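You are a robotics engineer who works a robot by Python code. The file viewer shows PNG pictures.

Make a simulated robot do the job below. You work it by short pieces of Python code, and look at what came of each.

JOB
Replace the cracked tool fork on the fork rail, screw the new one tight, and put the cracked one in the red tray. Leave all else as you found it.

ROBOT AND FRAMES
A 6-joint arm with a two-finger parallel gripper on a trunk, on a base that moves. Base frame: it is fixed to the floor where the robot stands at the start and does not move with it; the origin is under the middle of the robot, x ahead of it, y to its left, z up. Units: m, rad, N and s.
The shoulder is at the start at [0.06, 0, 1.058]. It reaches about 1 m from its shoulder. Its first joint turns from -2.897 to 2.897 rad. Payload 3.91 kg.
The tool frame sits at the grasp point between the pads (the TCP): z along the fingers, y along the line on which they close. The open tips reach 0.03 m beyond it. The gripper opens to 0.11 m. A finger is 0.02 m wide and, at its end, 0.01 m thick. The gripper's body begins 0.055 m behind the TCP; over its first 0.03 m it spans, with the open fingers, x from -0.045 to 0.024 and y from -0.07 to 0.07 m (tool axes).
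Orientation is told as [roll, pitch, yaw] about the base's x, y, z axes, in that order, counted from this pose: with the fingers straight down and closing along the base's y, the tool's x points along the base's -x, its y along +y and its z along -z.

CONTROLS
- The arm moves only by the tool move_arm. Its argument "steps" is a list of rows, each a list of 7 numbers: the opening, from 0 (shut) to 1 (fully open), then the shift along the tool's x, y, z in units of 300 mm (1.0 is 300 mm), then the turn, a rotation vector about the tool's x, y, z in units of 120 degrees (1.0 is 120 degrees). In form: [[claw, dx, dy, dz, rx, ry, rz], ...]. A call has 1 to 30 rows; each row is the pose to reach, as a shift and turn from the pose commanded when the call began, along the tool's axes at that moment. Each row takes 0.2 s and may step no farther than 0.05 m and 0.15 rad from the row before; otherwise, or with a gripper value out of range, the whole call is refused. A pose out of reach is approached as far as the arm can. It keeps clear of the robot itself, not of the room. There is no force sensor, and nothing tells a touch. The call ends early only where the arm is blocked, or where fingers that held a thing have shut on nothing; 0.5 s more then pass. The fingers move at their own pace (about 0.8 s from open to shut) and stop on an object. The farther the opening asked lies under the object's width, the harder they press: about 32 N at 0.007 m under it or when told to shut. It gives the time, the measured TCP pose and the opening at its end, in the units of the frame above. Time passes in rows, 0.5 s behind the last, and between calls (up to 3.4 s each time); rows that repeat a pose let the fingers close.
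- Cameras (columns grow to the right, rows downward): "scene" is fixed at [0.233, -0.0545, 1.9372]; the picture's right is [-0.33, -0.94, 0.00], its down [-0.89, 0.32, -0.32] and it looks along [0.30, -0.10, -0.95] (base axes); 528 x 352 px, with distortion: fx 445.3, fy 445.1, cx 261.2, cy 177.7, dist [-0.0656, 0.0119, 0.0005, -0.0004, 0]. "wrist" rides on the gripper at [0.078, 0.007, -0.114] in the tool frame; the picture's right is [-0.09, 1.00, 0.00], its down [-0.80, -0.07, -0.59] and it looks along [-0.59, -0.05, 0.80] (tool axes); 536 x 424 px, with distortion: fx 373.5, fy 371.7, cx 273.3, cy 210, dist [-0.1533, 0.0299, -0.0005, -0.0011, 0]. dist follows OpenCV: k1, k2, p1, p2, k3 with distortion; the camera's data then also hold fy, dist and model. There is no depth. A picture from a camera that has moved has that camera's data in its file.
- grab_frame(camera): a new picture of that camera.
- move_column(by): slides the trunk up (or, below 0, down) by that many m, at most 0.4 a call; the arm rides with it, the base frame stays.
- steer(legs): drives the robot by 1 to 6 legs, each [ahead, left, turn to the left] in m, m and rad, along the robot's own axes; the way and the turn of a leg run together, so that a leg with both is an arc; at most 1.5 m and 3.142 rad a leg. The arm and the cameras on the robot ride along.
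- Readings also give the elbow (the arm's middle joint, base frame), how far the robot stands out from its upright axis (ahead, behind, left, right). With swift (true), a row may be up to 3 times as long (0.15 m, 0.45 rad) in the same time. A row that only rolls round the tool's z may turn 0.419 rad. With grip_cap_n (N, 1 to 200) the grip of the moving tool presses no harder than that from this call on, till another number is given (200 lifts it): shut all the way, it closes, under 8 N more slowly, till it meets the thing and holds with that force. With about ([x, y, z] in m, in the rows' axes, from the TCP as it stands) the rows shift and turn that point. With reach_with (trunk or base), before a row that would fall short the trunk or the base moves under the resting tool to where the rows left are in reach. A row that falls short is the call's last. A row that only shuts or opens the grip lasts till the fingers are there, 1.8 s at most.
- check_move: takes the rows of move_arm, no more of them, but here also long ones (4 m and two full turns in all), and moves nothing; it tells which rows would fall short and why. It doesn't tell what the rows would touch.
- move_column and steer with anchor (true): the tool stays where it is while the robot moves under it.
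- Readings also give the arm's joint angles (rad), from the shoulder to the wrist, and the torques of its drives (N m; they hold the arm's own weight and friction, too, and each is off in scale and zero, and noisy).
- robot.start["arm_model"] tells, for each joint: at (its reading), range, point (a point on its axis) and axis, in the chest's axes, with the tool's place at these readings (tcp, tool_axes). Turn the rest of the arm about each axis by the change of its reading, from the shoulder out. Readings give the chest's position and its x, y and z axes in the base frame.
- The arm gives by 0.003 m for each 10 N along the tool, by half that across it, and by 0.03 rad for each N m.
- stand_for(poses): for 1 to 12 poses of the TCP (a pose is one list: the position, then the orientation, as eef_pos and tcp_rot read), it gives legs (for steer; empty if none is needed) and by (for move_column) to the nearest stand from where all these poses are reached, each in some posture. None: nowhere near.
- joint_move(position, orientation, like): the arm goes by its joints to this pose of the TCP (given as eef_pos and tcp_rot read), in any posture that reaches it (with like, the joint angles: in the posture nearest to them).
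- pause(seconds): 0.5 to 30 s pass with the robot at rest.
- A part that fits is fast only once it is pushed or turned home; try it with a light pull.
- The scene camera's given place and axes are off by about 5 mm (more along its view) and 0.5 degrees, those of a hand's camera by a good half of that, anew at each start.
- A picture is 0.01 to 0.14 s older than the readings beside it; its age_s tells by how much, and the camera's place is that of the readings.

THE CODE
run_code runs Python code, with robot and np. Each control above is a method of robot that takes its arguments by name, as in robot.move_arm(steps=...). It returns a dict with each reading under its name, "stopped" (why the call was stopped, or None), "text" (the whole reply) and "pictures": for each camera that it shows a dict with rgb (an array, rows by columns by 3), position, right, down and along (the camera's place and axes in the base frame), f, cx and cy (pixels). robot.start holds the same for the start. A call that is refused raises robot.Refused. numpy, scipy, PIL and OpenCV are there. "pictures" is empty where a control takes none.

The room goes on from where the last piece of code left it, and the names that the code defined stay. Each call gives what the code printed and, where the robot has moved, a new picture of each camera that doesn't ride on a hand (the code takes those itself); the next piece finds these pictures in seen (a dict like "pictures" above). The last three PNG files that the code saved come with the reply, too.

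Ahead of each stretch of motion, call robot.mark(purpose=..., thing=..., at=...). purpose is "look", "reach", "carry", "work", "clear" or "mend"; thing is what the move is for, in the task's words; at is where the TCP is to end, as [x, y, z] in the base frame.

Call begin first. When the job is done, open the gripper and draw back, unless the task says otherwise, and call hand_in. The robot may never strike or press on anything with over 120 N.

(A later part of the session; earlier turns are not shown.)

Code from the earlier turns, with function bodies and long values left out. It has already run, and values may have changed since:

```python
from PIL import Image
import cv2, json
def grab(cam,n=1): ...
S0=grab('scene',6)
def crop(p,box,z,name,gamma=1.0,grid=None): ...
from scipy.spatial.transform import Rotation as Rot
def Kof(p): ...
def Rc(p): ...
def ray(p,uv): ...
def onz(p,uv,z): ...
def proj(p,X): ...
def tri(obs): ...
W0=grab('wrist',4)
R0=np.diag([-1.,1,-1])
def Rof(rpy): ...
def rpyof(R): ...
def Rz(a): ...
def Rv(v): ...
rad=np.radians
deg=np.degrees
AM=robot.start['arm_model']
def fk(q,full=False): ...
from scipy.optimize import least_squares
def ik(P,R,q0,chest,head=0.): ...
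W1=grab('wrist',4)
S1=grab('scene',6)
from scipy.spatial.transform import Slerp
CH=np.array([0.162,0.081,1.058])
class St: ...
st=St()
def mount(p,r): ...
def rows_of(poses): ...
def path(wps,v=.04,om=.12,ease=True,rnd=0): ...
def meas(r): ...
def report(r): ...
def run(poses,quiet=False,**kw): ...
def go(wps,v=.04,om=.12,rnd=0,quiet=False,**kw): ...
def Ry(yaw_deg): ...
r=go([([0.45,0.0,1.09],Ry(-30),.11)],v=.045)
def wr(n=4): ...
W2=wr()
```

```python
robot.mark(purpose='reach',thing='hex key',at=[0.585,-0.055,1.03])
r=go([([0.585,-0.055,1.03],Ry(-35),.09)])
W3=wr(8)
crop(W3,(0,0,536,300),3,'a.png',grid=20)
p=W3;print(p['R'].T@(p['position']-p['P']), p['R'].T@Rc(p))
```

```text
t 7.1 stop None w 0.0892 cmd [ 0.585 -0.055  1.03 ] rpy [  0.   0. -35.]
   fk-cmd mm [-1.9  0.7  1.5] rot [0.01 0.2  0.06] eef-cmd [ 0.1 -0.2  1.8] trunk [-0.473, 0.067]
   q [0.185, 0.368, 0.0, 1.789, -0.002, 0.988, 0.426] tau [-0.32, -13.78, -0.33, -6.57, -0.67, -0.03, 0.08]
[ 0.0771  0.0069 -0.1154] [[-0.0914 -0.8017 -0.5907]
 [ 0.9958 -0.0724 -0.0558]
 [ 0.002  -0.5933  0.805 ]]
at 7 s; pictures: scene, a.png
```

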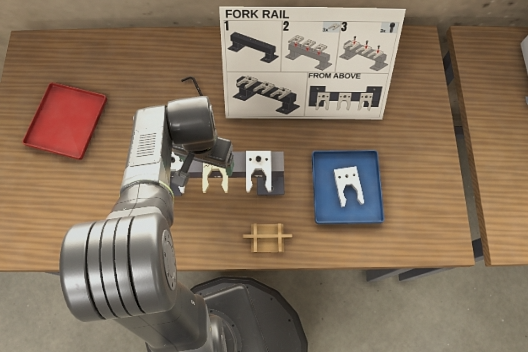

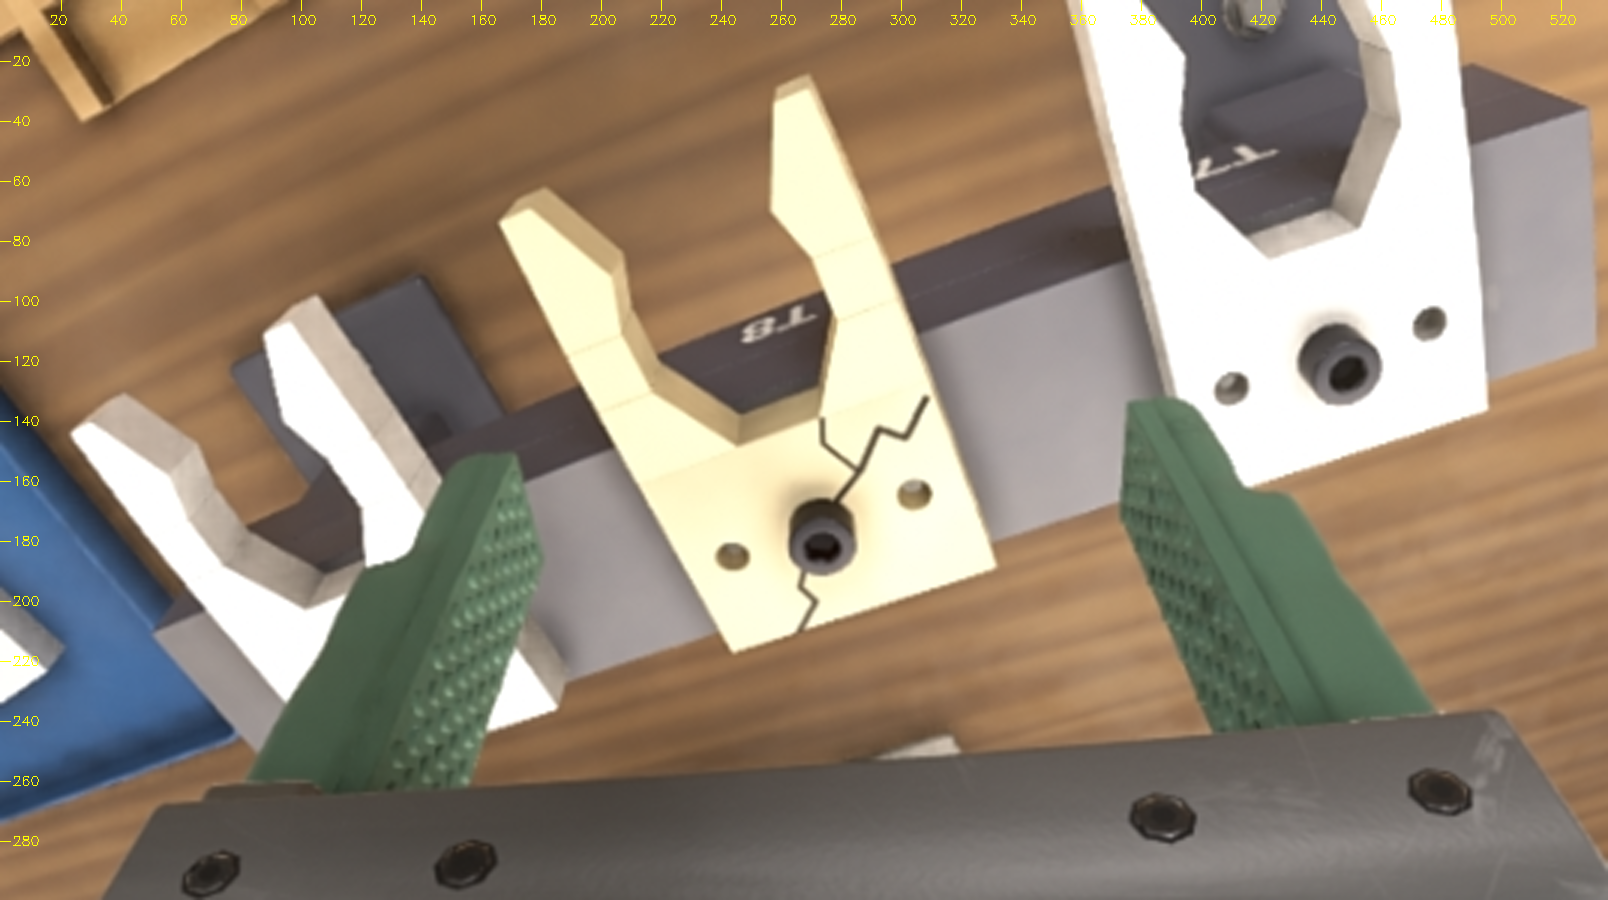

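```python
X,e=tri([(W2,(251,217.7)),(W3,(165.5,73.5))]);print(X,e)
print(tri([(W2,(290,253.3)),(W3,(245.5,147.7))]))
print(tri([(W2,(204.5,187)),(W3,(140,91))]))
print(onz(W3,(244,217),X[2]),onz(W3,(331.5,188.3),X[2]),onz(W3,(273.7,181.5),X[2]+.008))
assert X[2]<0.965
robot.mark(purpose='reach',thing='hex key',at=[0.635,-0.10,1.02])
r=go([([0.635,-0.10,1.02],Ry(-90),.07)],om=.14)
W4=wr(8)
crop(W4,(0,0,536,300),3,'a.png',grid=20)
p=W4;print(p['R'].T@(p['position']-p['P']), p['R'].T@Rc(p))
```

```text
[ 0.5306 -0.0813  0.9553] [array([-0.4,  0.2]), array([ 0.6, -0.4])]
(array([ 0.5928, -0.0834,  0.9435]), [array([-0.6,  0.3]), array([ 0.9, -0.6])])
(array([ 0.5285, -0.1536,  0.8448]), [array([ 0., -0.]), array([-0.,  0.])])
[ 0.6247 -0.1139  0.9553] [ 0.6428 -0.0582  0.9553] [ 0.6126 -0.0787  0.9633]
t 8.9 stop None w 0.071 cmd [ 0.635 -0.1    1.02 ] rpy [  0.   0. -90.]
   fk-cmd mm [-2.3  0.6 -0. ] rot [0.28 0.2  0.01] eef-cmd [ 0.4  0.1 -0.2] trunk [-0.473, 0.067]
   q [0.267, 0.508, 0.0, 1.62, 0.003, 1.018, 1.302] tau [-0.12, -18.16, -0.23, -6.8, -0.65, -0.05, 0.04]
[ 0.0773  0.0072 -0.1137] [[-0.0888 -0.8027 -0.5898]
 [ 0.996  -0.0703 -0.0543]
 [ 0.0022 -0.5923  0.8057]]
at 9 s; pictures: scene, a.png
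```

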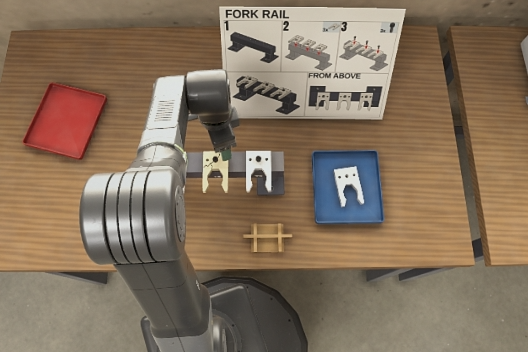

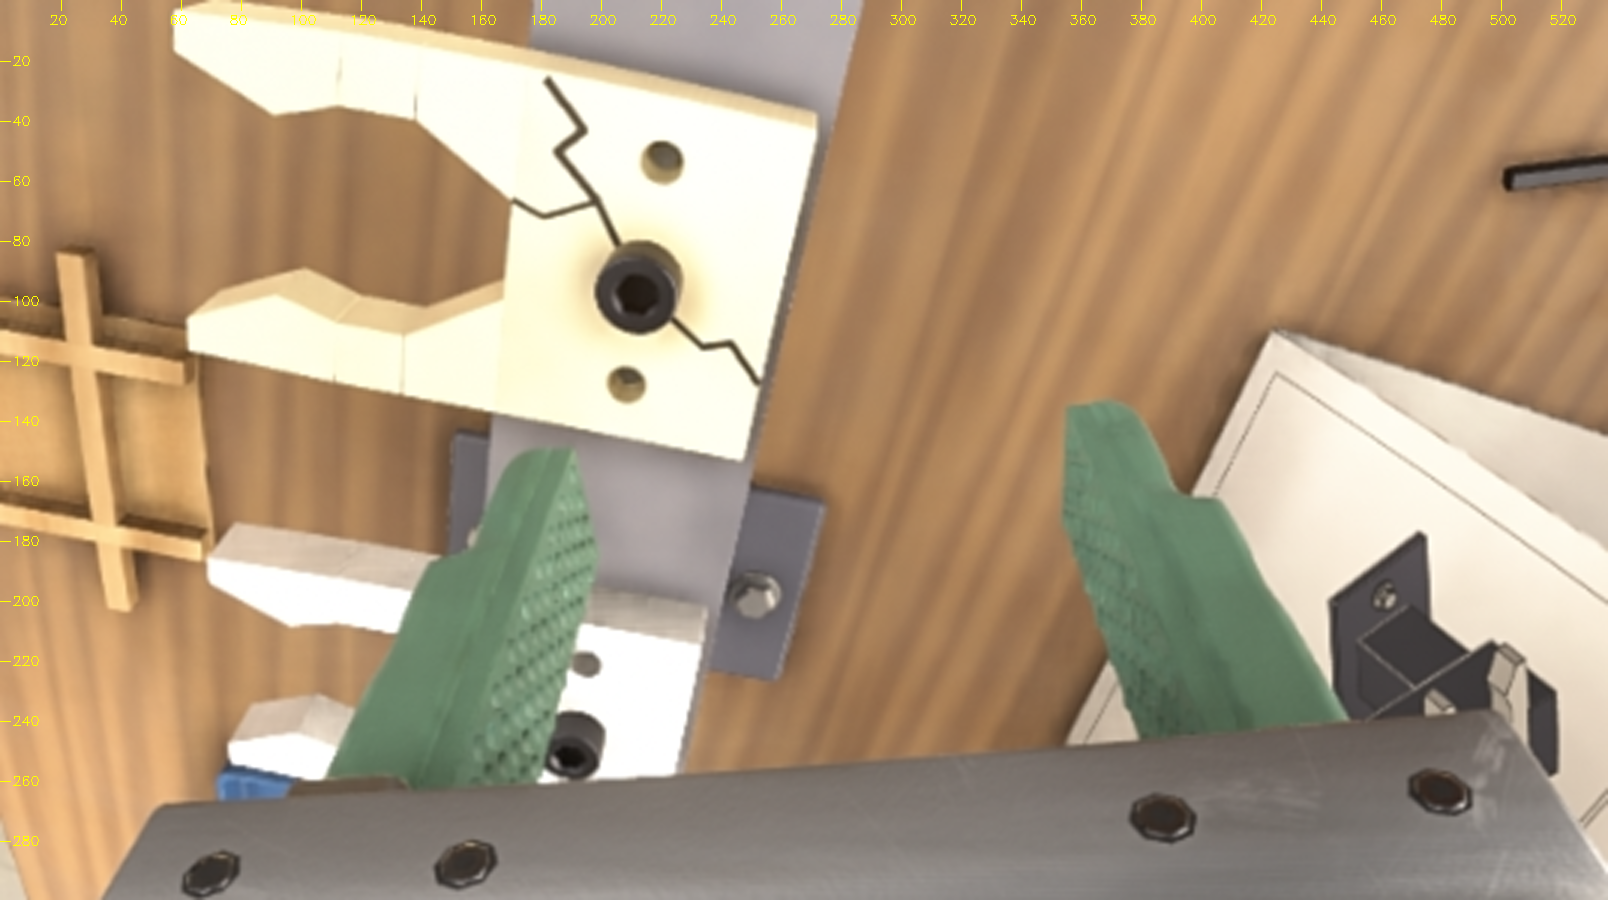

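```python
def ortho(p,c,half,z,res,gamma=1.,ang=0):
    # image: up=+x(rotated by ang), left=+y
    n=int(2*half/res); g=(np.arange(n)-(n-1)/2)*res
    A,B=np.meshgrid(-g,-g,indexing='ij')
    ca,sa=np.cos(rad(ang)),np.sin(rad(ang))
    X=np.stack([c[0]+ca*A-sa*B,c[1]+sa*A+ca*B,np.full_like(A,z)],-1).reshape(-1,3)
    uv=proj(p,X).reshape(n,n,2).astype(np.float32)
    a=cv2.remap(p['rgb'],uv[...,0],uv[...,1],cv2.INTER_CUBIC)
    return (255*(a/255.)**gamma).astype(np.uint8)
def cr(p,c,h,z,gamma=1.,grid=5):
    crop(p,(int(c[0]-h),int(c[1]-h),int(c[0]+h),int(c[1]+h)),z,'/tmp/t.bmp',gamma,grid); return np.array(Image.open('/tmp/t.bmp'))
Image.fromarray(np.hstack([cr(W3,(273,180),22,16,.6),cr(W4,(212,96),22,16,.6)])).save('a.png')
for n,a,b in [('screw',(273.7,181.8),(211.3,97.8)),('pinR',(243.6,185.2),(208.2,127.8)),('pinL',(304.3,164.4),(220.3,53.8)),('cR',(244,217.2),(247,153.3)),('cL',(331.6,188.4),(271.6,43)),('tip',(165.5,73.5),(62.3,116.3))]:
    print(n,tri([(W3,a),(W4,b)]))
print(tri([(W2,(126,146.5)),(W4,(66,186))]))
```

```text
screw (array([ 0.6091, -0.0763,  0.9709]), [array([-0.7,  0.5]), array([-0. , -1.1])])
pinR (array([ 0.6033, -0.0941,  0.9632]), [array([-0.4,  0.4]), array([-0. , -0.7])])
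pinL (array([ 0.6151, -0.059 ,  0.9631]), [array([-0.8,  0.5]), array([-0. , -1.2])])
cR (array([ 0.6206, -0.1098,  0.9634]), [array([-0.4,  0.4]), array([-0. , -0.7])])
cL (array([ 0.6381, -0.0565,  0.963 ]), [array([-0.7,  0.5]), array([ 0. , -1.2])])
tip (array([ 0.5303, -0.0791,  0.9632]), [array([-0.8,  0.7]), array([-0.1, -1. ])])
(array([ 0.4364, -0.1808,  0.8578]), [array([ 0., -0.]), array([0., 0.])])
at 9 s; pictures: a.png
```

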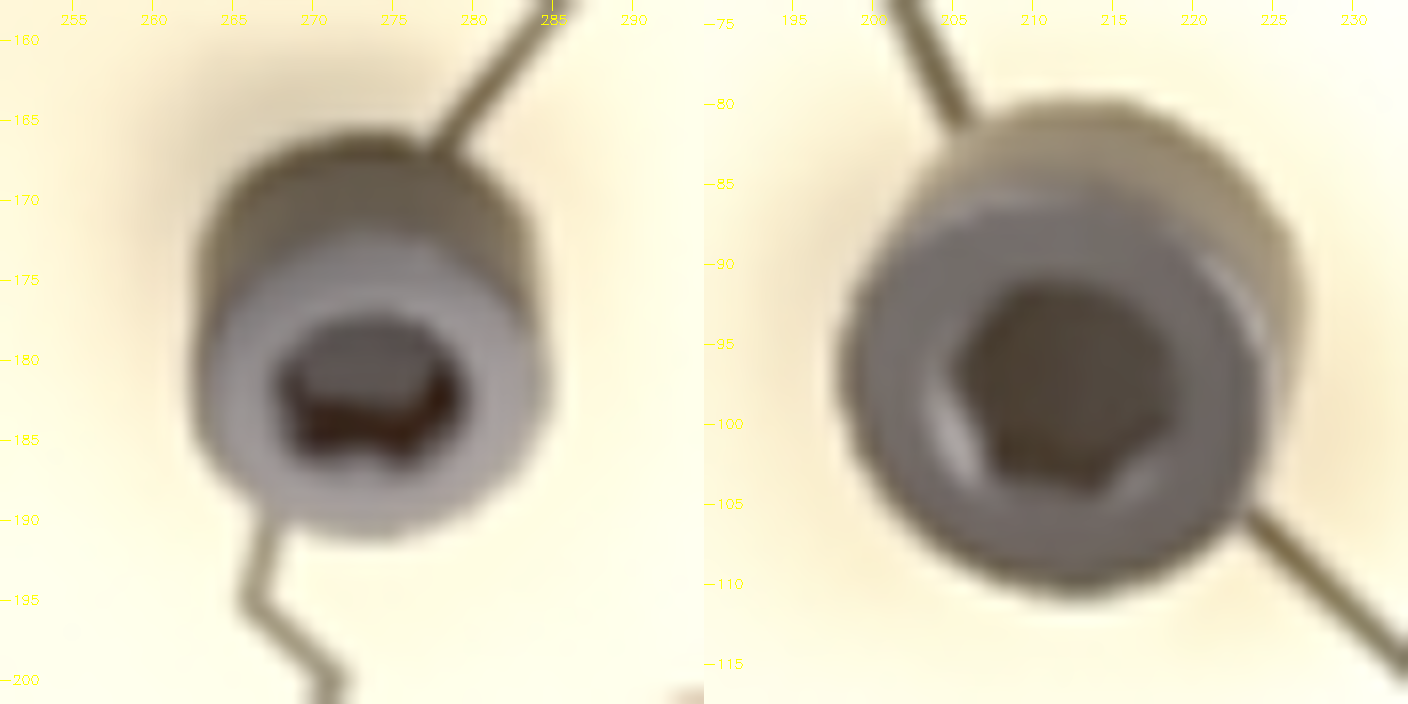

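```python
robot.mark(purpose='reach',thing='hex key',at=[0.89,-0.04,0.99])
r=go([([0.82,-0.05,1.01],Ry(-125),.05)],om=.14)
W5=wr(6)
crop(W5,(0,0,536,424),3,'a.png',grid=20)
r=go([([0.89,-0.04,0.99],Ry(-175),.03)],om=.14)
W6=wr(6)
crop(W6,(0,0,536,424),3,'b.png',grid=20)
for p in (W5,W6): print(p['R'].T@(p['position']-p['P']), p['R'].T@Rc(p))
```

```text
t 11.1 stop None w 0.0491 cmd [ 0.82 -0.05  1.01] rpy [   0.    0. -125.]
   fk-cmd mm [-1.   1.6  1.4] rot [ 0.06 -0.1  -0.02] eef-cmd [ 1.  -1.1  0.3] trunk [-0.473, 0.067]
   q [0.105, 0.833, 0.0, 1.08, 0.0, 1.227, 2.077] tau [0.06, -25.82, -0.27, -8.2, -0.7, 0.04, 0.01]
t 13.0 stop None w 0.031 cmd [ 0.89 -0.04  0.99] rpy [   0.    0. -175.]
   fk-cmd mm [-2.4  1.3  0.9] rot [0.08 0.19 0.02] eef-cmd [ 0.4 -1.2 -0.2] trunk [-0.473, 0.067]
   q [0.08, 1.005, 0.0, 0.808, 0.0, 1.332, 2.974] tau [-0.21, -29.29, -0.22, -8.61, -0.8, -0.02, 0.08]
[ 0.0778  0.0077 -0.1138] [[-0.0928 -0.7996 -0.5933]
 [ 0.9957 -0.0754 -0.0542]
 [-0.0014 -0.5958  0.8032]]
[ 0.0772  0.0087 -0.1128] [[-0.0896 -0.7978 -0.5962]
 [ 0.996  -0.0728 -0.0522]
 [-0.0018 -0.5985  0.8011]]
at 13 s; pictures: scene, a.png, b.png
```

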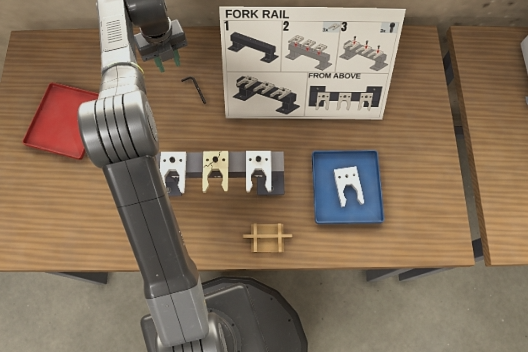

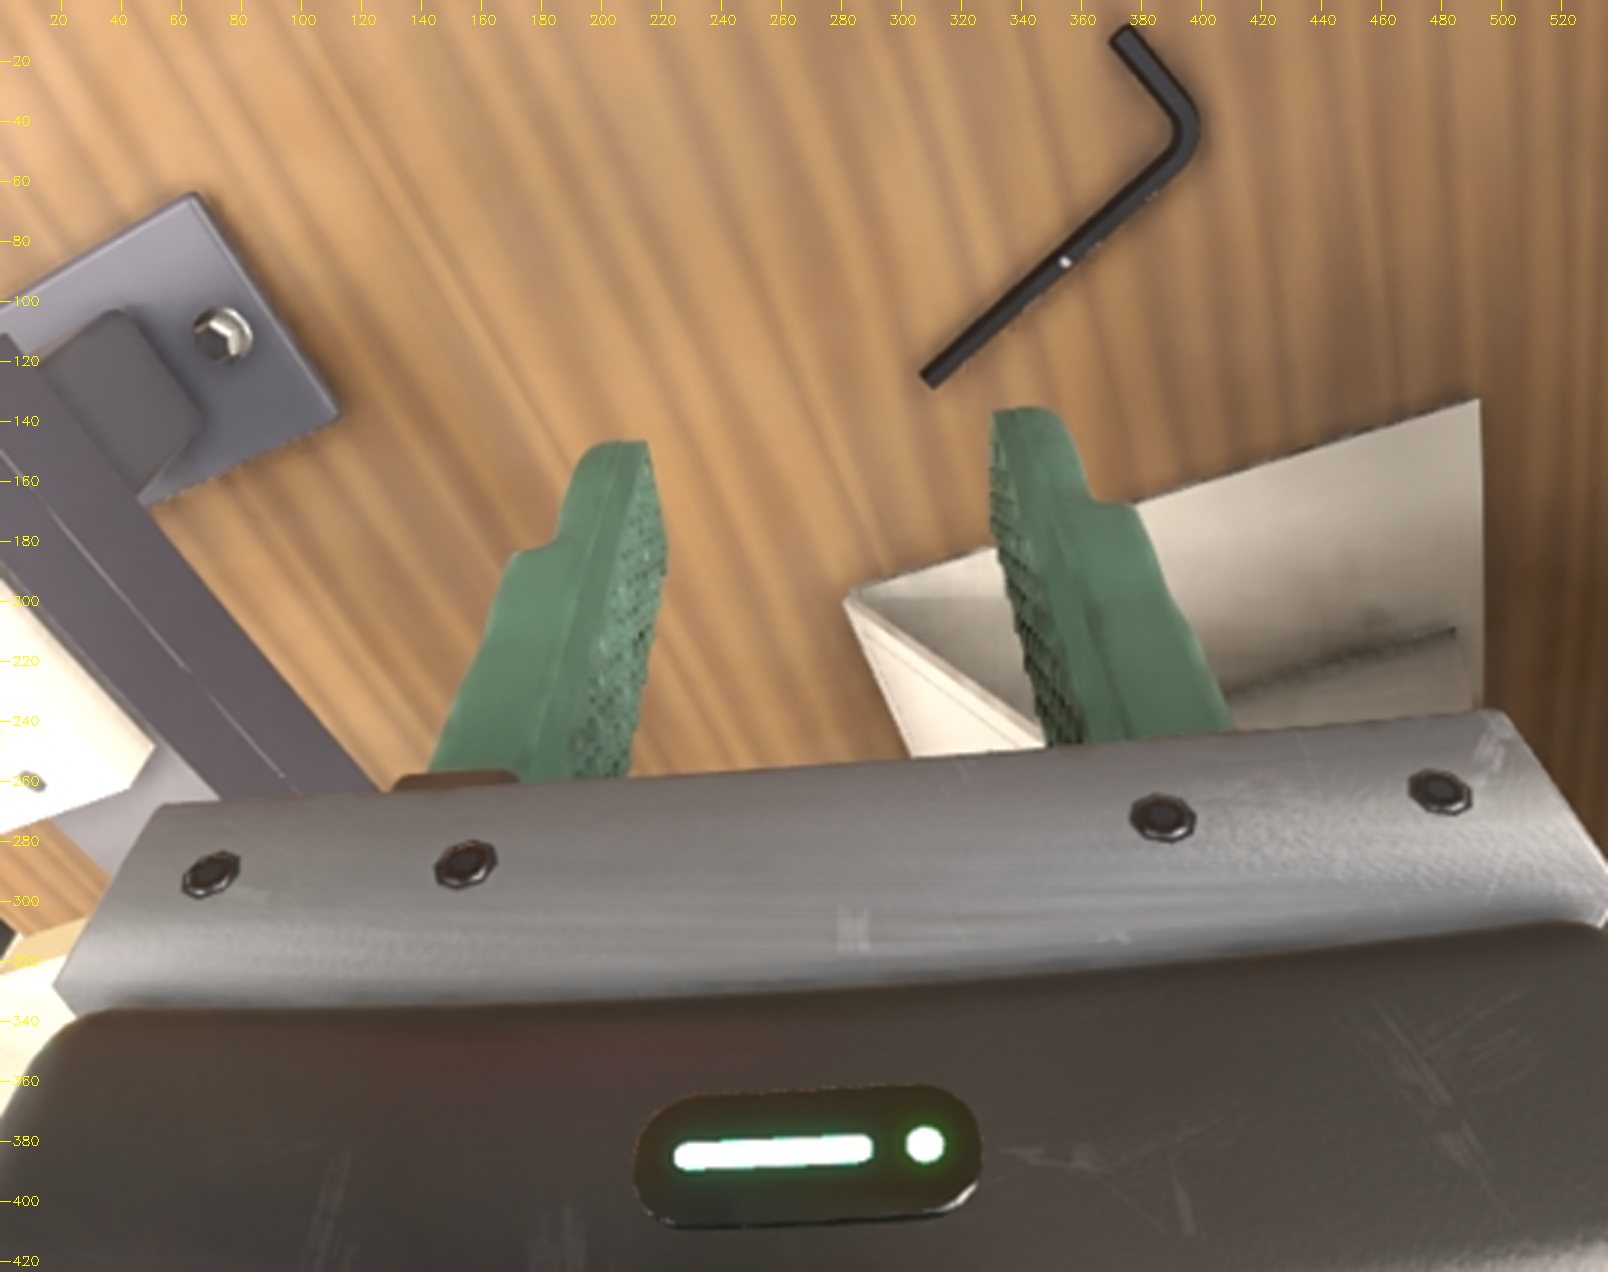

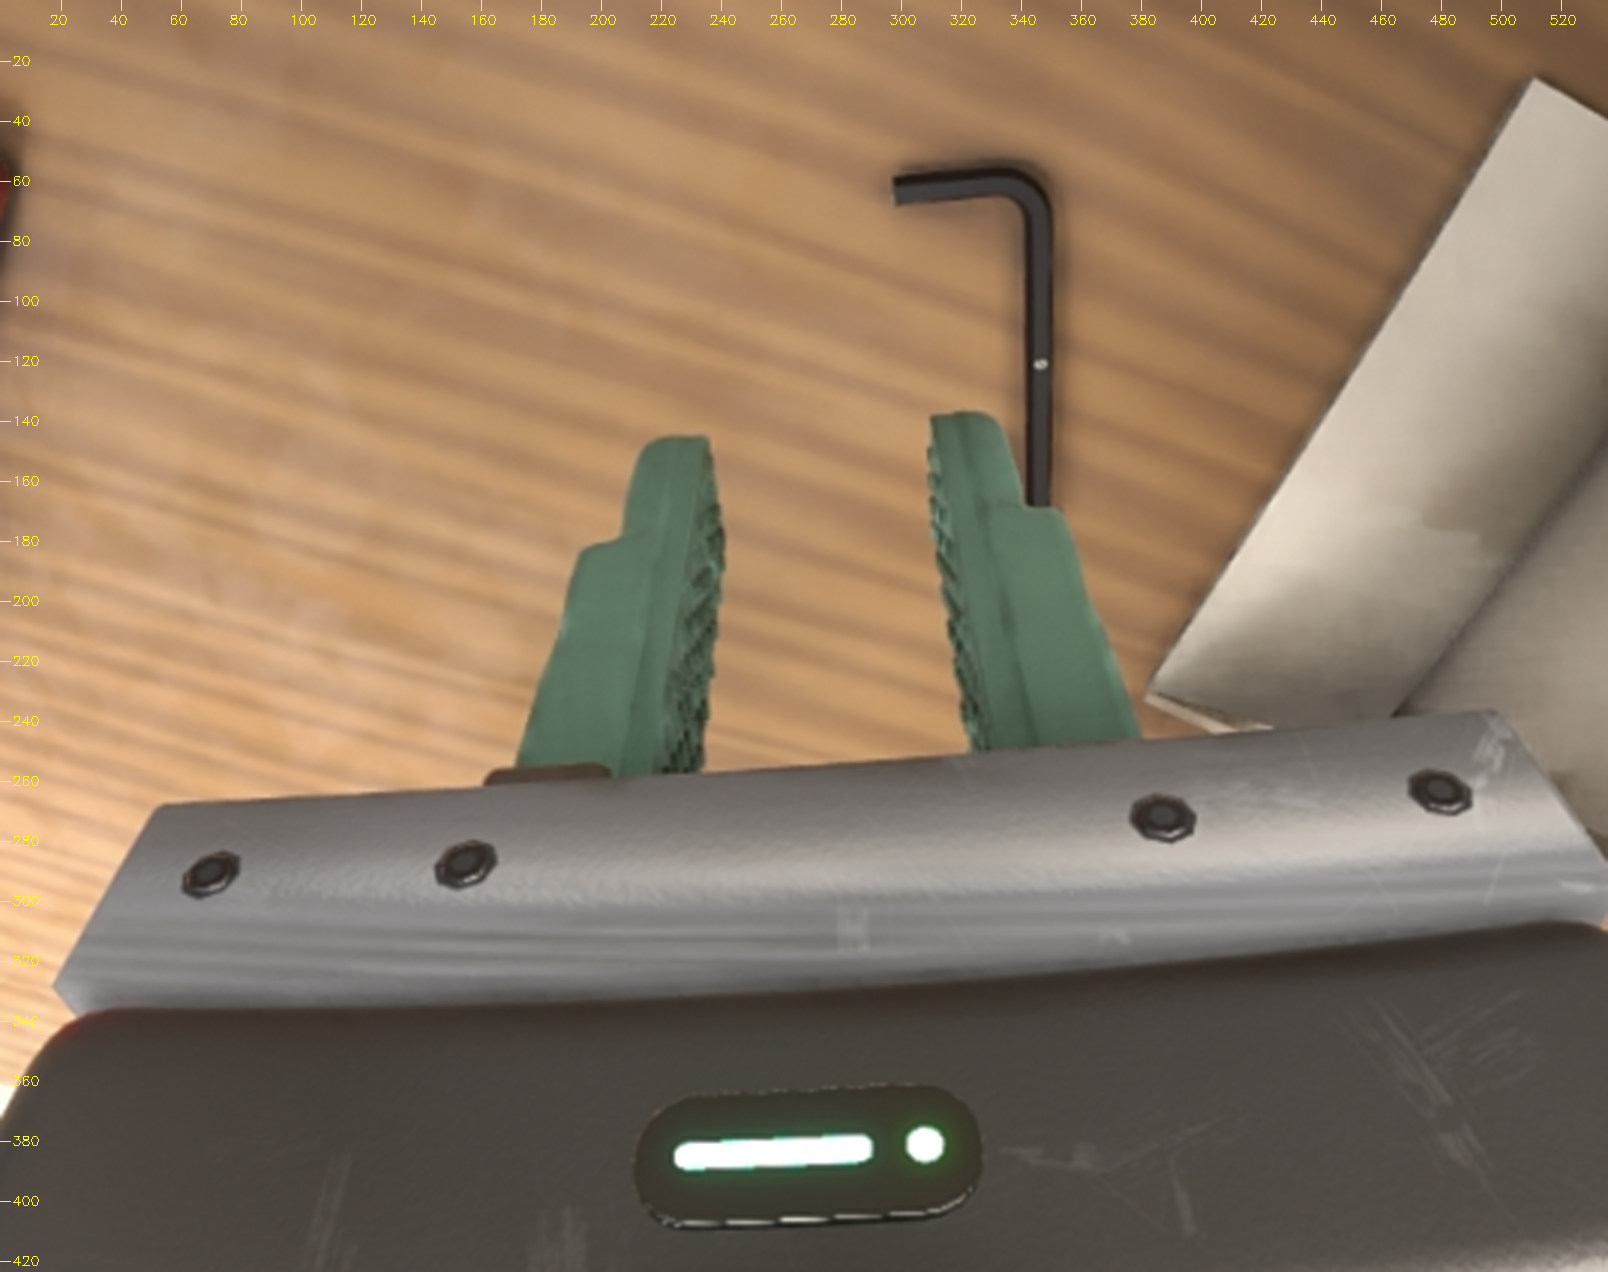

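```python
PIC=dict(S0=S0,W1=W1,W2=W2,W3=W3,W4=W4,W5=W5,W6=W6)
OBS={
'screw':dict(W3=(273.7,181.5),W4=(211.4,97.8),S0=(214.7,158.6)),
'pinR':dict(W3=(243.6,185.2),W4=(208.2,127.8),S0=(223.1,159.3)),
'pinL':dict(W3=(304.3,164.4),W4=(220.3,53.8),S0=(206.9,159.5)),
'cR':dict(W3=(244,217.2),W4=(247,153.3),S0=(227.9,150.4)),
'cL':dict(W3=(331.6,188.4),W4=(271.6,43),S0=(202.5,150.7)),
'tip':dict(W2=(251,217.7),W3=(165.5,73.5),W4=(62.3,116.3)),
'footRf':dict(W2=(204.5,187),W3=(140,91),W4=(151,143.3),S0=(256.5,194.3)),
'sign0':dict(W4=(424,110),W5=(280.5,199),W6=(381.5,233),S0=(226,118)),
'sign1':dict(W5=(492.5,132.5),W6=(510.5,25.3)),
'six':dict(W5=(354.5,87),W6=(346.5,121),S0=(197.8,88)),
'kshort':dict(W5=(372.3,10.5),W6=(297.7,63.3)),
'klong':dict(W4=(502,59.5),W5=(308.2,127)),
'footLb':dict(W1=(33,248.5),W5=(64.5,63.5)),
'screwR':dict(W4=(190,251.5),S0=(257.9,158)),
'screwL':dict(W3=(447.5,123),S0=(171.4,159)),
'woodc':dict(W2=(125.3,146.8),W3=(26.5,40),W4=(66.3,186.3)),
}
def tiles(items,name,h=10,z=8,cols=9,gamma=.8):
    T=[]
    for lab,p,uv in items:
        M=np.array([[1/z,0,uv[0]-h],[0,1/z,uv[1]-h]])
        a=cv2.warpAffine(p['rgb'],M,(2*h*z,2*h*z),flags=cv2.INTER_CUBIC|cv2.WARP_INVERSE_MAP)
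        a=(255*(a/255.)**gamma).astype(np.uint8)
        cv2.drawMarker(a,(h*z,h*z),(255,0,0),cv2.MARKER_CROSS,2*z,1); cv2.putText(a,lab,(2,12),0,.4,(0,0,255),1); T.append(a)
    while len(T)%cols: T.append(np.zeros_like(T[0]))
    Image.fromarray(np.vstack([np.hstack(T[i:i+cols]) for i in range(0,len(T),cols)])).save(name)
FING={'W2':(.1098,(148.7,153.5),(399.3,132)),'W3':(.0892,(171.3,150.7),(375.3,133.8)),'W4':(.071,(191,149),(354.8,135)),'W5':(.0491,(215.3,146.7),(330.3,136.5)),'W6':(.031,(235.7,145),(309.7,138))}
tiles([(n+' '+k,PIC[k],uv) for n,o in OBS.items() for k,uv in o.items() if k!='S0']+[('f'+k,PIC[k],v[i]) for k,v in FING.items() for i in (1,2)],'a.png')
```

```text
at 13 s; pictures: a.png
```

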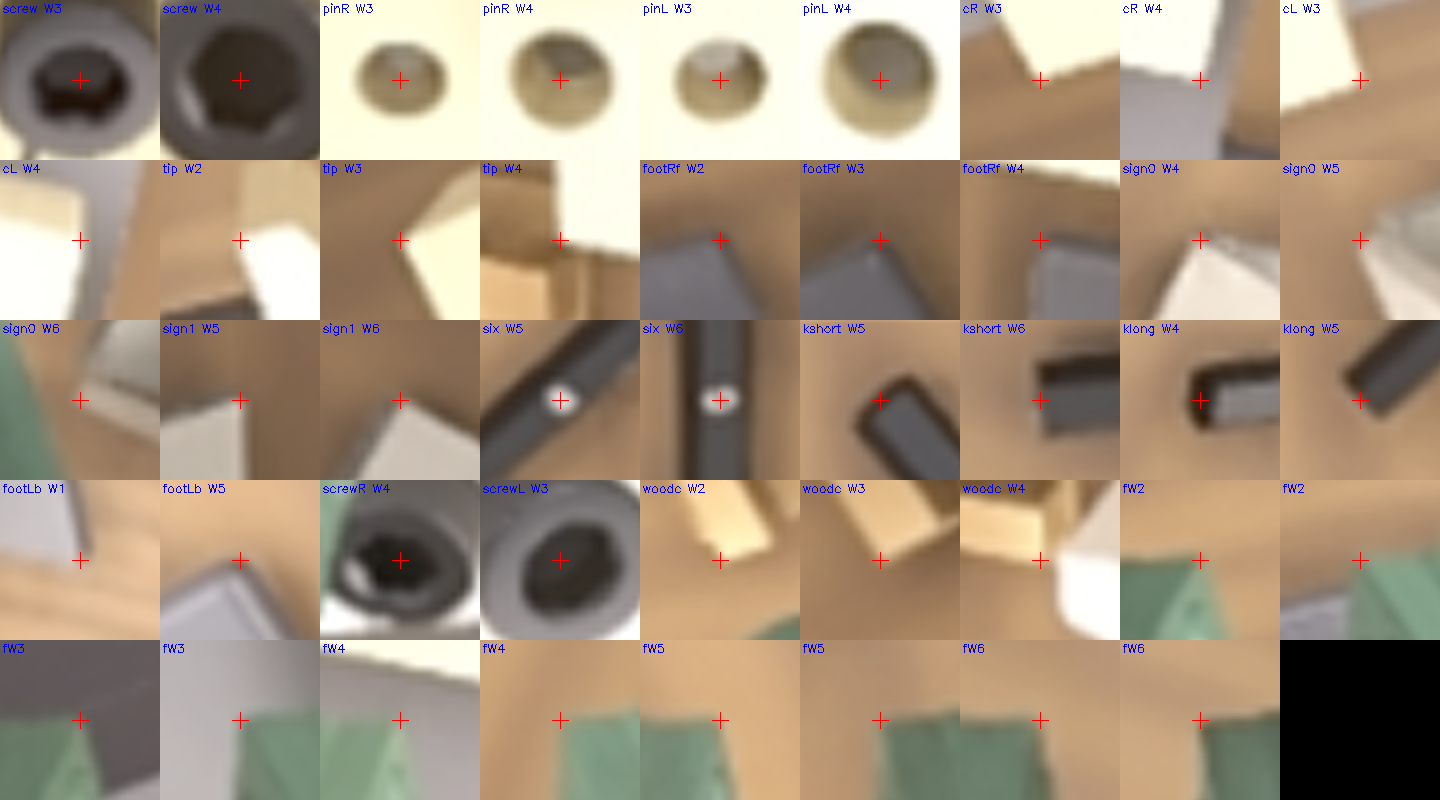

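```python
M0p=np.array([0.0776,0.0074,-0.1137])
M0R=Rot.from_matrix([p['R'].T@Rc(p) for p in (W1,W2,W3,W4,W5,W6)]).mean().as_matrix()
def withpose(p,pos,R):
    q=dict(p);q['position']=pos;q['right'],q['down'],q['along']=R[:,0],R[:,1],R[:,2];return q
def fproj(p,pos,R,X):
    Y=(np.atleast_2d(X)-pos)@R;x=Y[:,0]/Y[:,2];y=Y[:,1]/Y[:,2];r2=x*x+y*y;k1,k2,p1,p2,_=p['dist'];f=1+k1*r2+k2*r2*r2
    return np.stack([p['f']*(x*f+2*p1*x*y+p2*(r2+2*x*x))+p['cx'],p['fy']*(y*f+p1*(r2+2*y*y)+2*p2*x*y)+p['cy']],1)
SAMEZ=[['pinR','pinL','cR','cL','tip'],['sign0','sign1'],['footRf','footLb']]
def BA(verbose=True):
    global Mp,MR,LM,SC,DEV,FT
    ws=[k for k in PIC if k!='S0'];names=list(OBS)
    X0=np.array([tri([(PIC[k],uv) for k,uv in OBS[n].items()])[0] for n in names])
    x0=np.r_[np.zeros(12),[0.008,0.03,0],np.zeros(6*len(ws)),X0.ravel()]
    def un(x):
        mp=M0p+x[:3];mR=Rv(x[3:6])@M0R
        cams={'S0':(S0['position']+x[6:9],Rv(x[9:12])@Rc(S0))};d=x[15:15+6*len(ws)].reshape(-1,6)
        for k,e in zip(ws,d):
            R=Rv(e[3:])@PIC[k]['R'];cams[k]=(PIC[k]['P']+e[:3]+R@mp,R@mR)
        return mp,mR,cams,d,dict(zip(names,x[15+6*len(ws):].reshape(-1,3)))
    def f(x):
        mp,mR,cams,d,X=un(x)
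        res=[x[:3]/.003,x[3:6]/rad(.3),x[6:9]/.007,x[9:12]/rad(.5),(x[12:15]-[0.008,0.029,0])/[.002,.0015,.0005]]
        for k,e in zip(ws,d):
            p=PIC[k];res+=[e[:3]/.0005,e[3:]/rad(.12)]
            R=Rv(e[3:])@p['R']
            res+=[(p['P']+e[:3]+R@M0p-p['position'])/.001,Rot.from_matrix(R@M0R@Rc(p).T).as_rotvec()/rad(.15)]
        for n in names:
            for k,uv in OBS[n].items(): res.append((fproj(PIC[k],*cams[k],X[n])[0]-uv)/(.8 if n[:2] in('ks','kl','fo','si','wo') else .35))
        for g in SAMEZ: z=np.array([X[n][2] for n in g]);res.append((z-z.mean())/.0005)
        for k,(w,a,b) in FING.items():
            res.append(((fproj(PIC[k],mp,mR,np.array([[x[12],-w/2-x[14],x[13]],[x[12],w/2+x[14],x[13]]]))-[a,b])/.6).ravel())
        return np.concatenate(res)
    s=least_squares(f,x0,x_scale=1e-3);mp,mR,cams,d,X=un(s.x)
    sd=np.sqrt(np.diag(np.linalg.inv(s.jac.T@s.jac)))
    Mp,MR,LM,DEV,FT=mp,mR,X,dict(zip(ws,d)),s.x[12:15];SC=cams['S0']
    print('cost',2*s.cost,len(s.fun)-len(x0),'mount mm',s.x[:3]*1e3,sd[:3]*1e3,'deg',deg(s.x[3:6]),deg(sd[3:6]),'finger',s.x[12:15])
    if verbose:
        for k,e in zip(ws,d): print(k,(e[:3]*1e3).round(2),deg(e[3:]).round(2))
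        for n,q in zip(names,sd[15+6*len(ws):].reshape(-1,3)): print(n,X[n],(q*1e3).round(1),[(k,(fproj(PIC[k],*cams[k],X[n])[0]-uv).round(1).tolist()) for k,uv in OBS[n].items()])
    return {k:withpose(PIC[k],*cams[k]) for k in cams}
C=BA()
```

```text
cost 44.94678797974536 105 mount mm [ 3.7077 -1.6183 -3.8289] [0.8221 0.4062 1.4708] deg [-0.4979 -0.168  -0.0464] [0.1365 0.1619 0.0863] finger [0.0094 0.0297 0.0005]
W1 [ 0.26  0.25 -0.19] [-0.04 -0.01  0.02]
W2 [-0.16 -0.12 -0.05] [ 0.02  0.06 -0.05]
W3 [-0.2  -0.19  0.56] [-0.    0.06 -0.02]
W4 [ 0.07  0.09 -0.28] [0.06 0.01 0.04]
W5 [0.45 0.12 0.05] [-0.04 -0.06  0.02]
W6 [-0.42 -0.46 -0.1 ] [-0.07  0.15 -0.01]
screw [ 0.6083 -0.0751  0.9697] [0.4 0.5 1.7] [('W3', [-0.1, 0.0]), ('W4', [-0.0, -0.1]), ('S0', [-0.1, -0.2])]
pinR [ 0.6024 -0.0932  0.9621] [0.4 0.5 1.7] [('W3', [0.1, -0.0]), ('W4', [0.0, 0.1]), ('S0', [0.0, 0.1])]
pinL [ 0.6145 -0.0573  0.9621] [0.4 0.5 1.7] [('W3', [0.0, -0.0]), ('W4', [-0.0, 0.0]), ('S0', [-0.1, 0.0])]
cR [ 0.6201 -0.1096  0.9621] [0.4 0.5 1.7] [('W3', [-0.2, 0.1]), ('W4', [0.1, -0.1]), ('S0', [-0.4, 0.1])]
cL [ 0.6382 -0.0548  0.9621] [0.5 0.5 1.7] [('W3', [0.1, 0.0]), ('W4', [-0.0, 0.0]), ('S0', [0.3, 0.2])]
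tip [ 0.5278 -0.0776  0.9621] [0.5 0.5 1.7] [('W2', [-0.2, 0.1]), ('W3', [0.0, -0.0]), ('W4', [-0.0, -0.1])]
footRf [ 0.5268 -0.1486  0.8517] [0.7 0.8 2.3] [('W2', [0.1, -0.4]), ('W3', [-0.3, 0.3]), ('W4', [0.2, -0.3]), ('S0', [0.2, 0.3])]
sign0 [ 0.7554 -0.1384  0.8537] [0.7 0.6 2. ] [('W4', [-0.5, 0.1]), ('W5', [0.2, 0.0]), ('W6', [-0.1, -0.3]), ('S0', [-0.8, -0.4])]
sign1 [ 0.936  -0.2015  0.8534] [0.9 1.1 2.1] [('W5', [0.6, -0.3]), ('W6', [-0.0, 0.5])]
six [ 0.8634 -0.0942  0.855 ] [0.8 0.8 2.6] [('W5', [0.1, -0.3]), ('W6', [0.2, 0.2]), ('S0', [-0.0, 0.4])]
kshort [ 0.9041 -0.0577  0.8514] [0.8 0.7 2.8] [('W5', [-0.1, -0.2]), ('W6', [0.2, 0.1])]
klong [ 0.8163 -0.0987  0.8532] [0.8 0.8 2.2] [('W4', [0.0, 0.1]), ('W5', [-0.1, -0.1])]
footLb [0.711  0.0621 0.8516] [1.  0.9 2.3] [('W1', [0.4, 0.4]), ('W5', [-0.1, 0.3])]
screwR [ 0.577  -0.1699  0.9691] [0.6 1.  2. ] [('W4', [-0.0, -0.0]), ('S0', [0.0, -0.1])]
screwL [0.6403 0.0192 0.9684] [3.2 0.9 5.2] [('W3', [0.0, -0.0]), ('S0', [0.2, -0.1])]
woodc [ 0.4365 -0.1797  0.8586] [1.  1.1 2.5] [('W2', [0.5, -0.2]), ('W3', [-0.2, -0.3]), ('W4', [0.2, 0.5])]
at 13 s; pictures: none, as the robot has not moved
```

```python
def cal(p):
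    if 'P' not in p: return withpose(p,*SC)
    # fuse commanded pose and camera reading
    dR=Rot.from_matrix(Rc(p)@(p['R']@M0R).T).as_rotvec()*.35
    R=Rv(dR)@p['R']; dP=(p['position']-(p['P']+R@M0p))*.25
    q=withpose(p,p['P']+dP+R@Mp,R@MR); return q
def toolcam(p): return withpose(p,Mp,MR)
S2=cal(grab('scene',6))
a,b=LM['sign0'],LM['sign1'];n=np.cross(b-a,[0,0,1]);n/=np.linalg.norm(n)
o,d=ray(C['S0'],(219.3,6));top=o+d*((a-o)@n)/(d@n);print('sign top',top)
SIGN=(a,top)
def over(p,box,z,polys,name,gamma=.8):
    a=p['rgb'][box[1]:box[3],box[0]:box[2]];a=(255*(a/255.)**gamma).astype(np.uint8)
    a=cv2.resize(a,None,fx=z,fy=z,interpolation=cv2.INTER_CUBIC)
    for X in polys:
        uv=(proj(p,X)-box[:2]+.5)*z-.5
        if len(uv)==1: cv2.drawMarker(a,tuple(int(round(t)) for t in uv[0]),(255,0,0),cv2.MARKER_CROSS,10,1)
        else: cv2.polylines(a,[np.round(uv*16).astype(np.int32)],False,(255,0,0),1,cv2.LINE_AA,4)
    if name: Image.fromarray(a).save(name)
    return a
def T(X): return st.P+np.array(X)@st.R.T
rect=lambda z:[[-.045,-.07,z],[.024,-.07,z],[.024,.07,z],[-.045,.07,z],[-.045,-.07,z]]
over(S2,(110,0,240,110),10,[T(rect(-.055)),T(rect(-.085))],'a.png',.6)
A=ortho(C['W5'],(0.87,-0.085),.06,.852,.0002,.7);B=ortho(C['W6'],(0.87,-0.085),.06,.852,.0002,.7)
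Image.fromarray(np.hstack([A,B])).save('b.png')
for uv in [(346,90),(346,165),(297.7,63.3),(325,60.5)]: print(onz(C['W6'],uv,.852))
```

```text
sign top [ 0.908  -0.1917  1.0997]
[ 0.8858 -0.092   0.852 ]
[ 0.8249 -0.0983  0.852 ]
[ 0.9043 -0.0575  0.852 ]
[ 0.9063 -0.0759  0.852 ]
at 13 s; pictures: a.png, b.png
```

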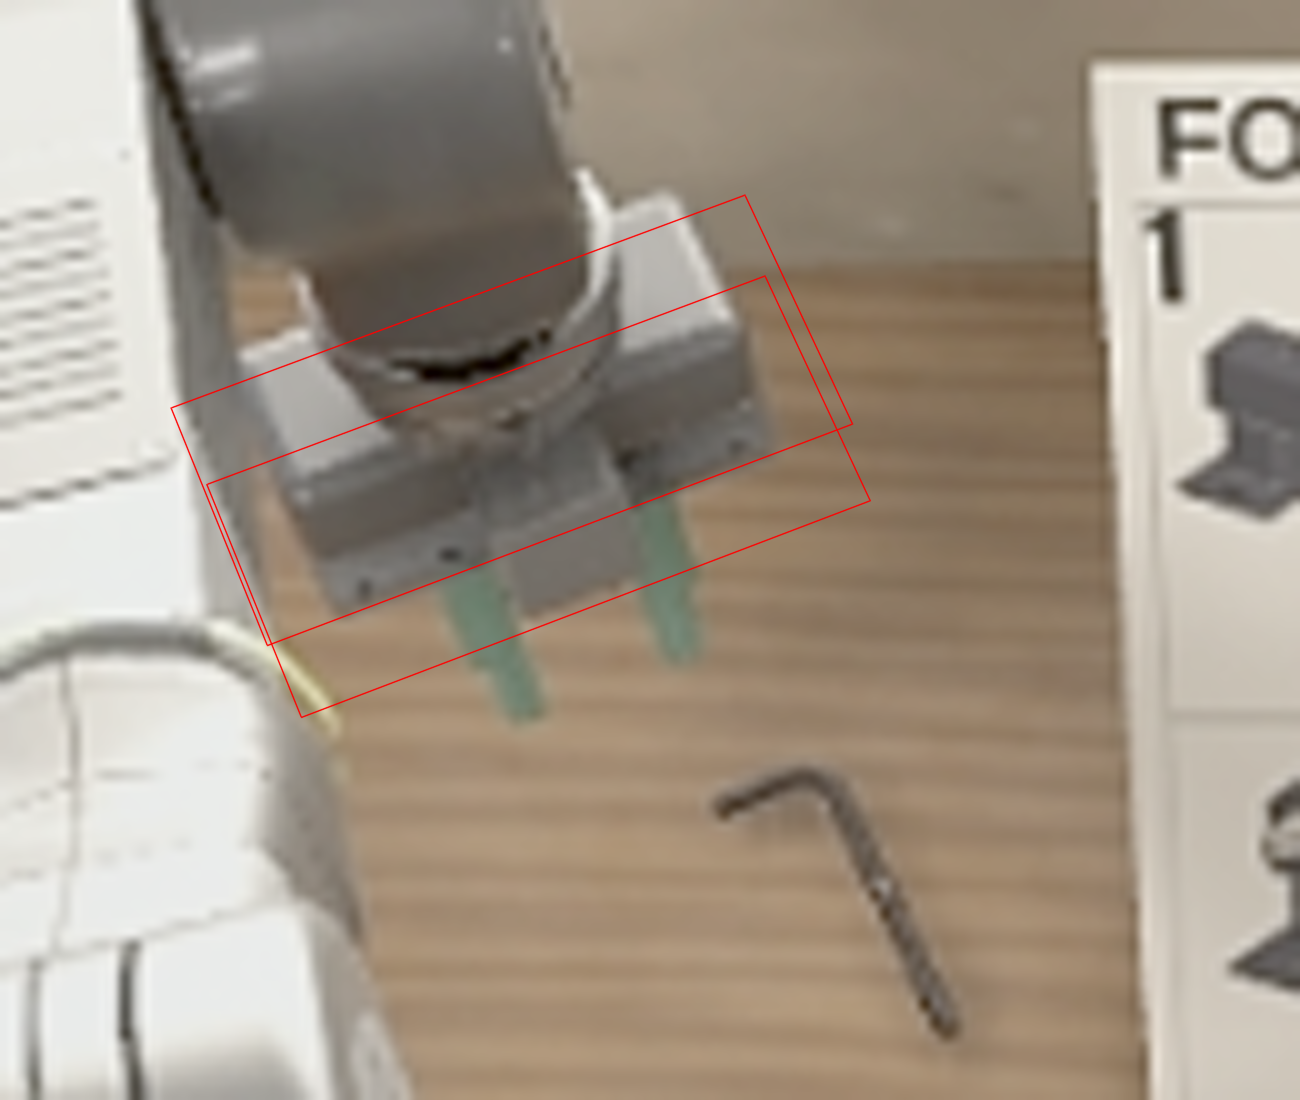

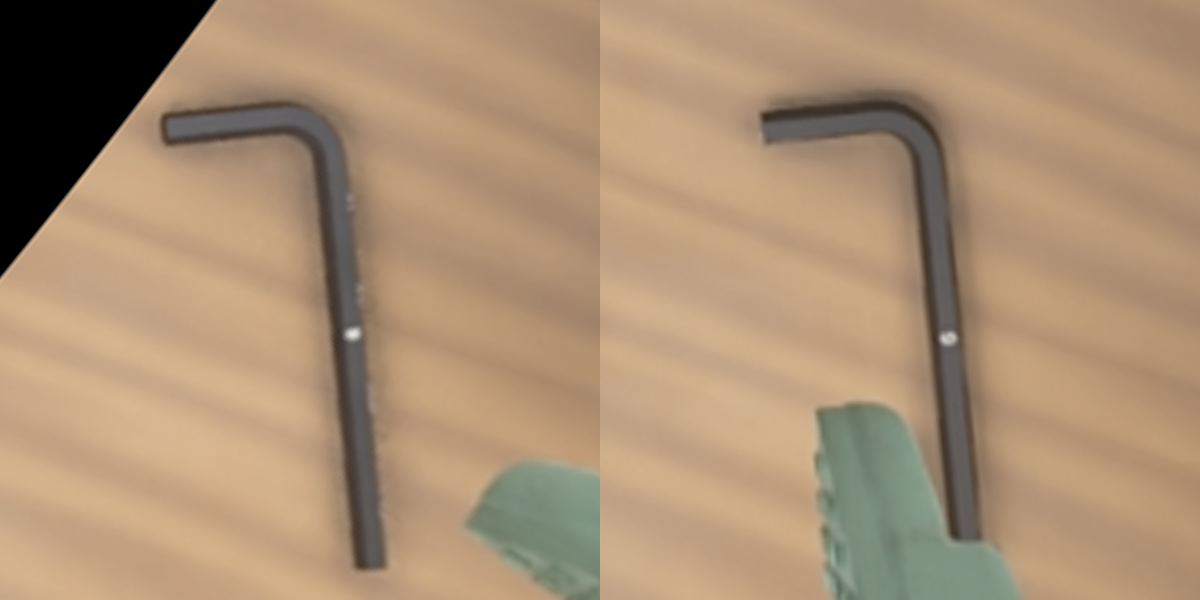

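```python
KG=np.array([0.870,-0.0936,0.880]);KYAW=-174.1
robot.mark(purpose='reach',thing='hex key',at=KG.tolist())
r=go([(KG+[0,0,.022],Ry(KYAW),.022)],v=.03)
W7=wr(6);PIC['W7']=W7
c=cal(W7)
over(c,(150,0,400,270),5,[[LM['six']],[LM['kshort']],[LM['klong']]],'a.png')
print(proj(c,[LM['six'],LM['kshort'],LM['klong']]))
```

```text
t 14.6 stop None w 0.0232 cmd [ 0.87   -0.0936  0.902 ] rpy [   0.     0.  -174.1]
   fk-cmd mm [-0.8  2.   1. ] rot [0.07 0.02 0.04] eef-cmd [ 1.4 -0.8 -0.2] trunk [-0.473, 0.067]
   q [0.162, 1.091, 0.0, 0.901, 0.0, 1.15, 2.876] tau [-0.6, -30.64, -0.22, -7.46, -0.82, -0.13, 0.1]
[[274.5942 155.8627]
 [194.235   72.3179]
 [281.1985 226.9811]]
at 15 s; pictures: scene, a.png
```

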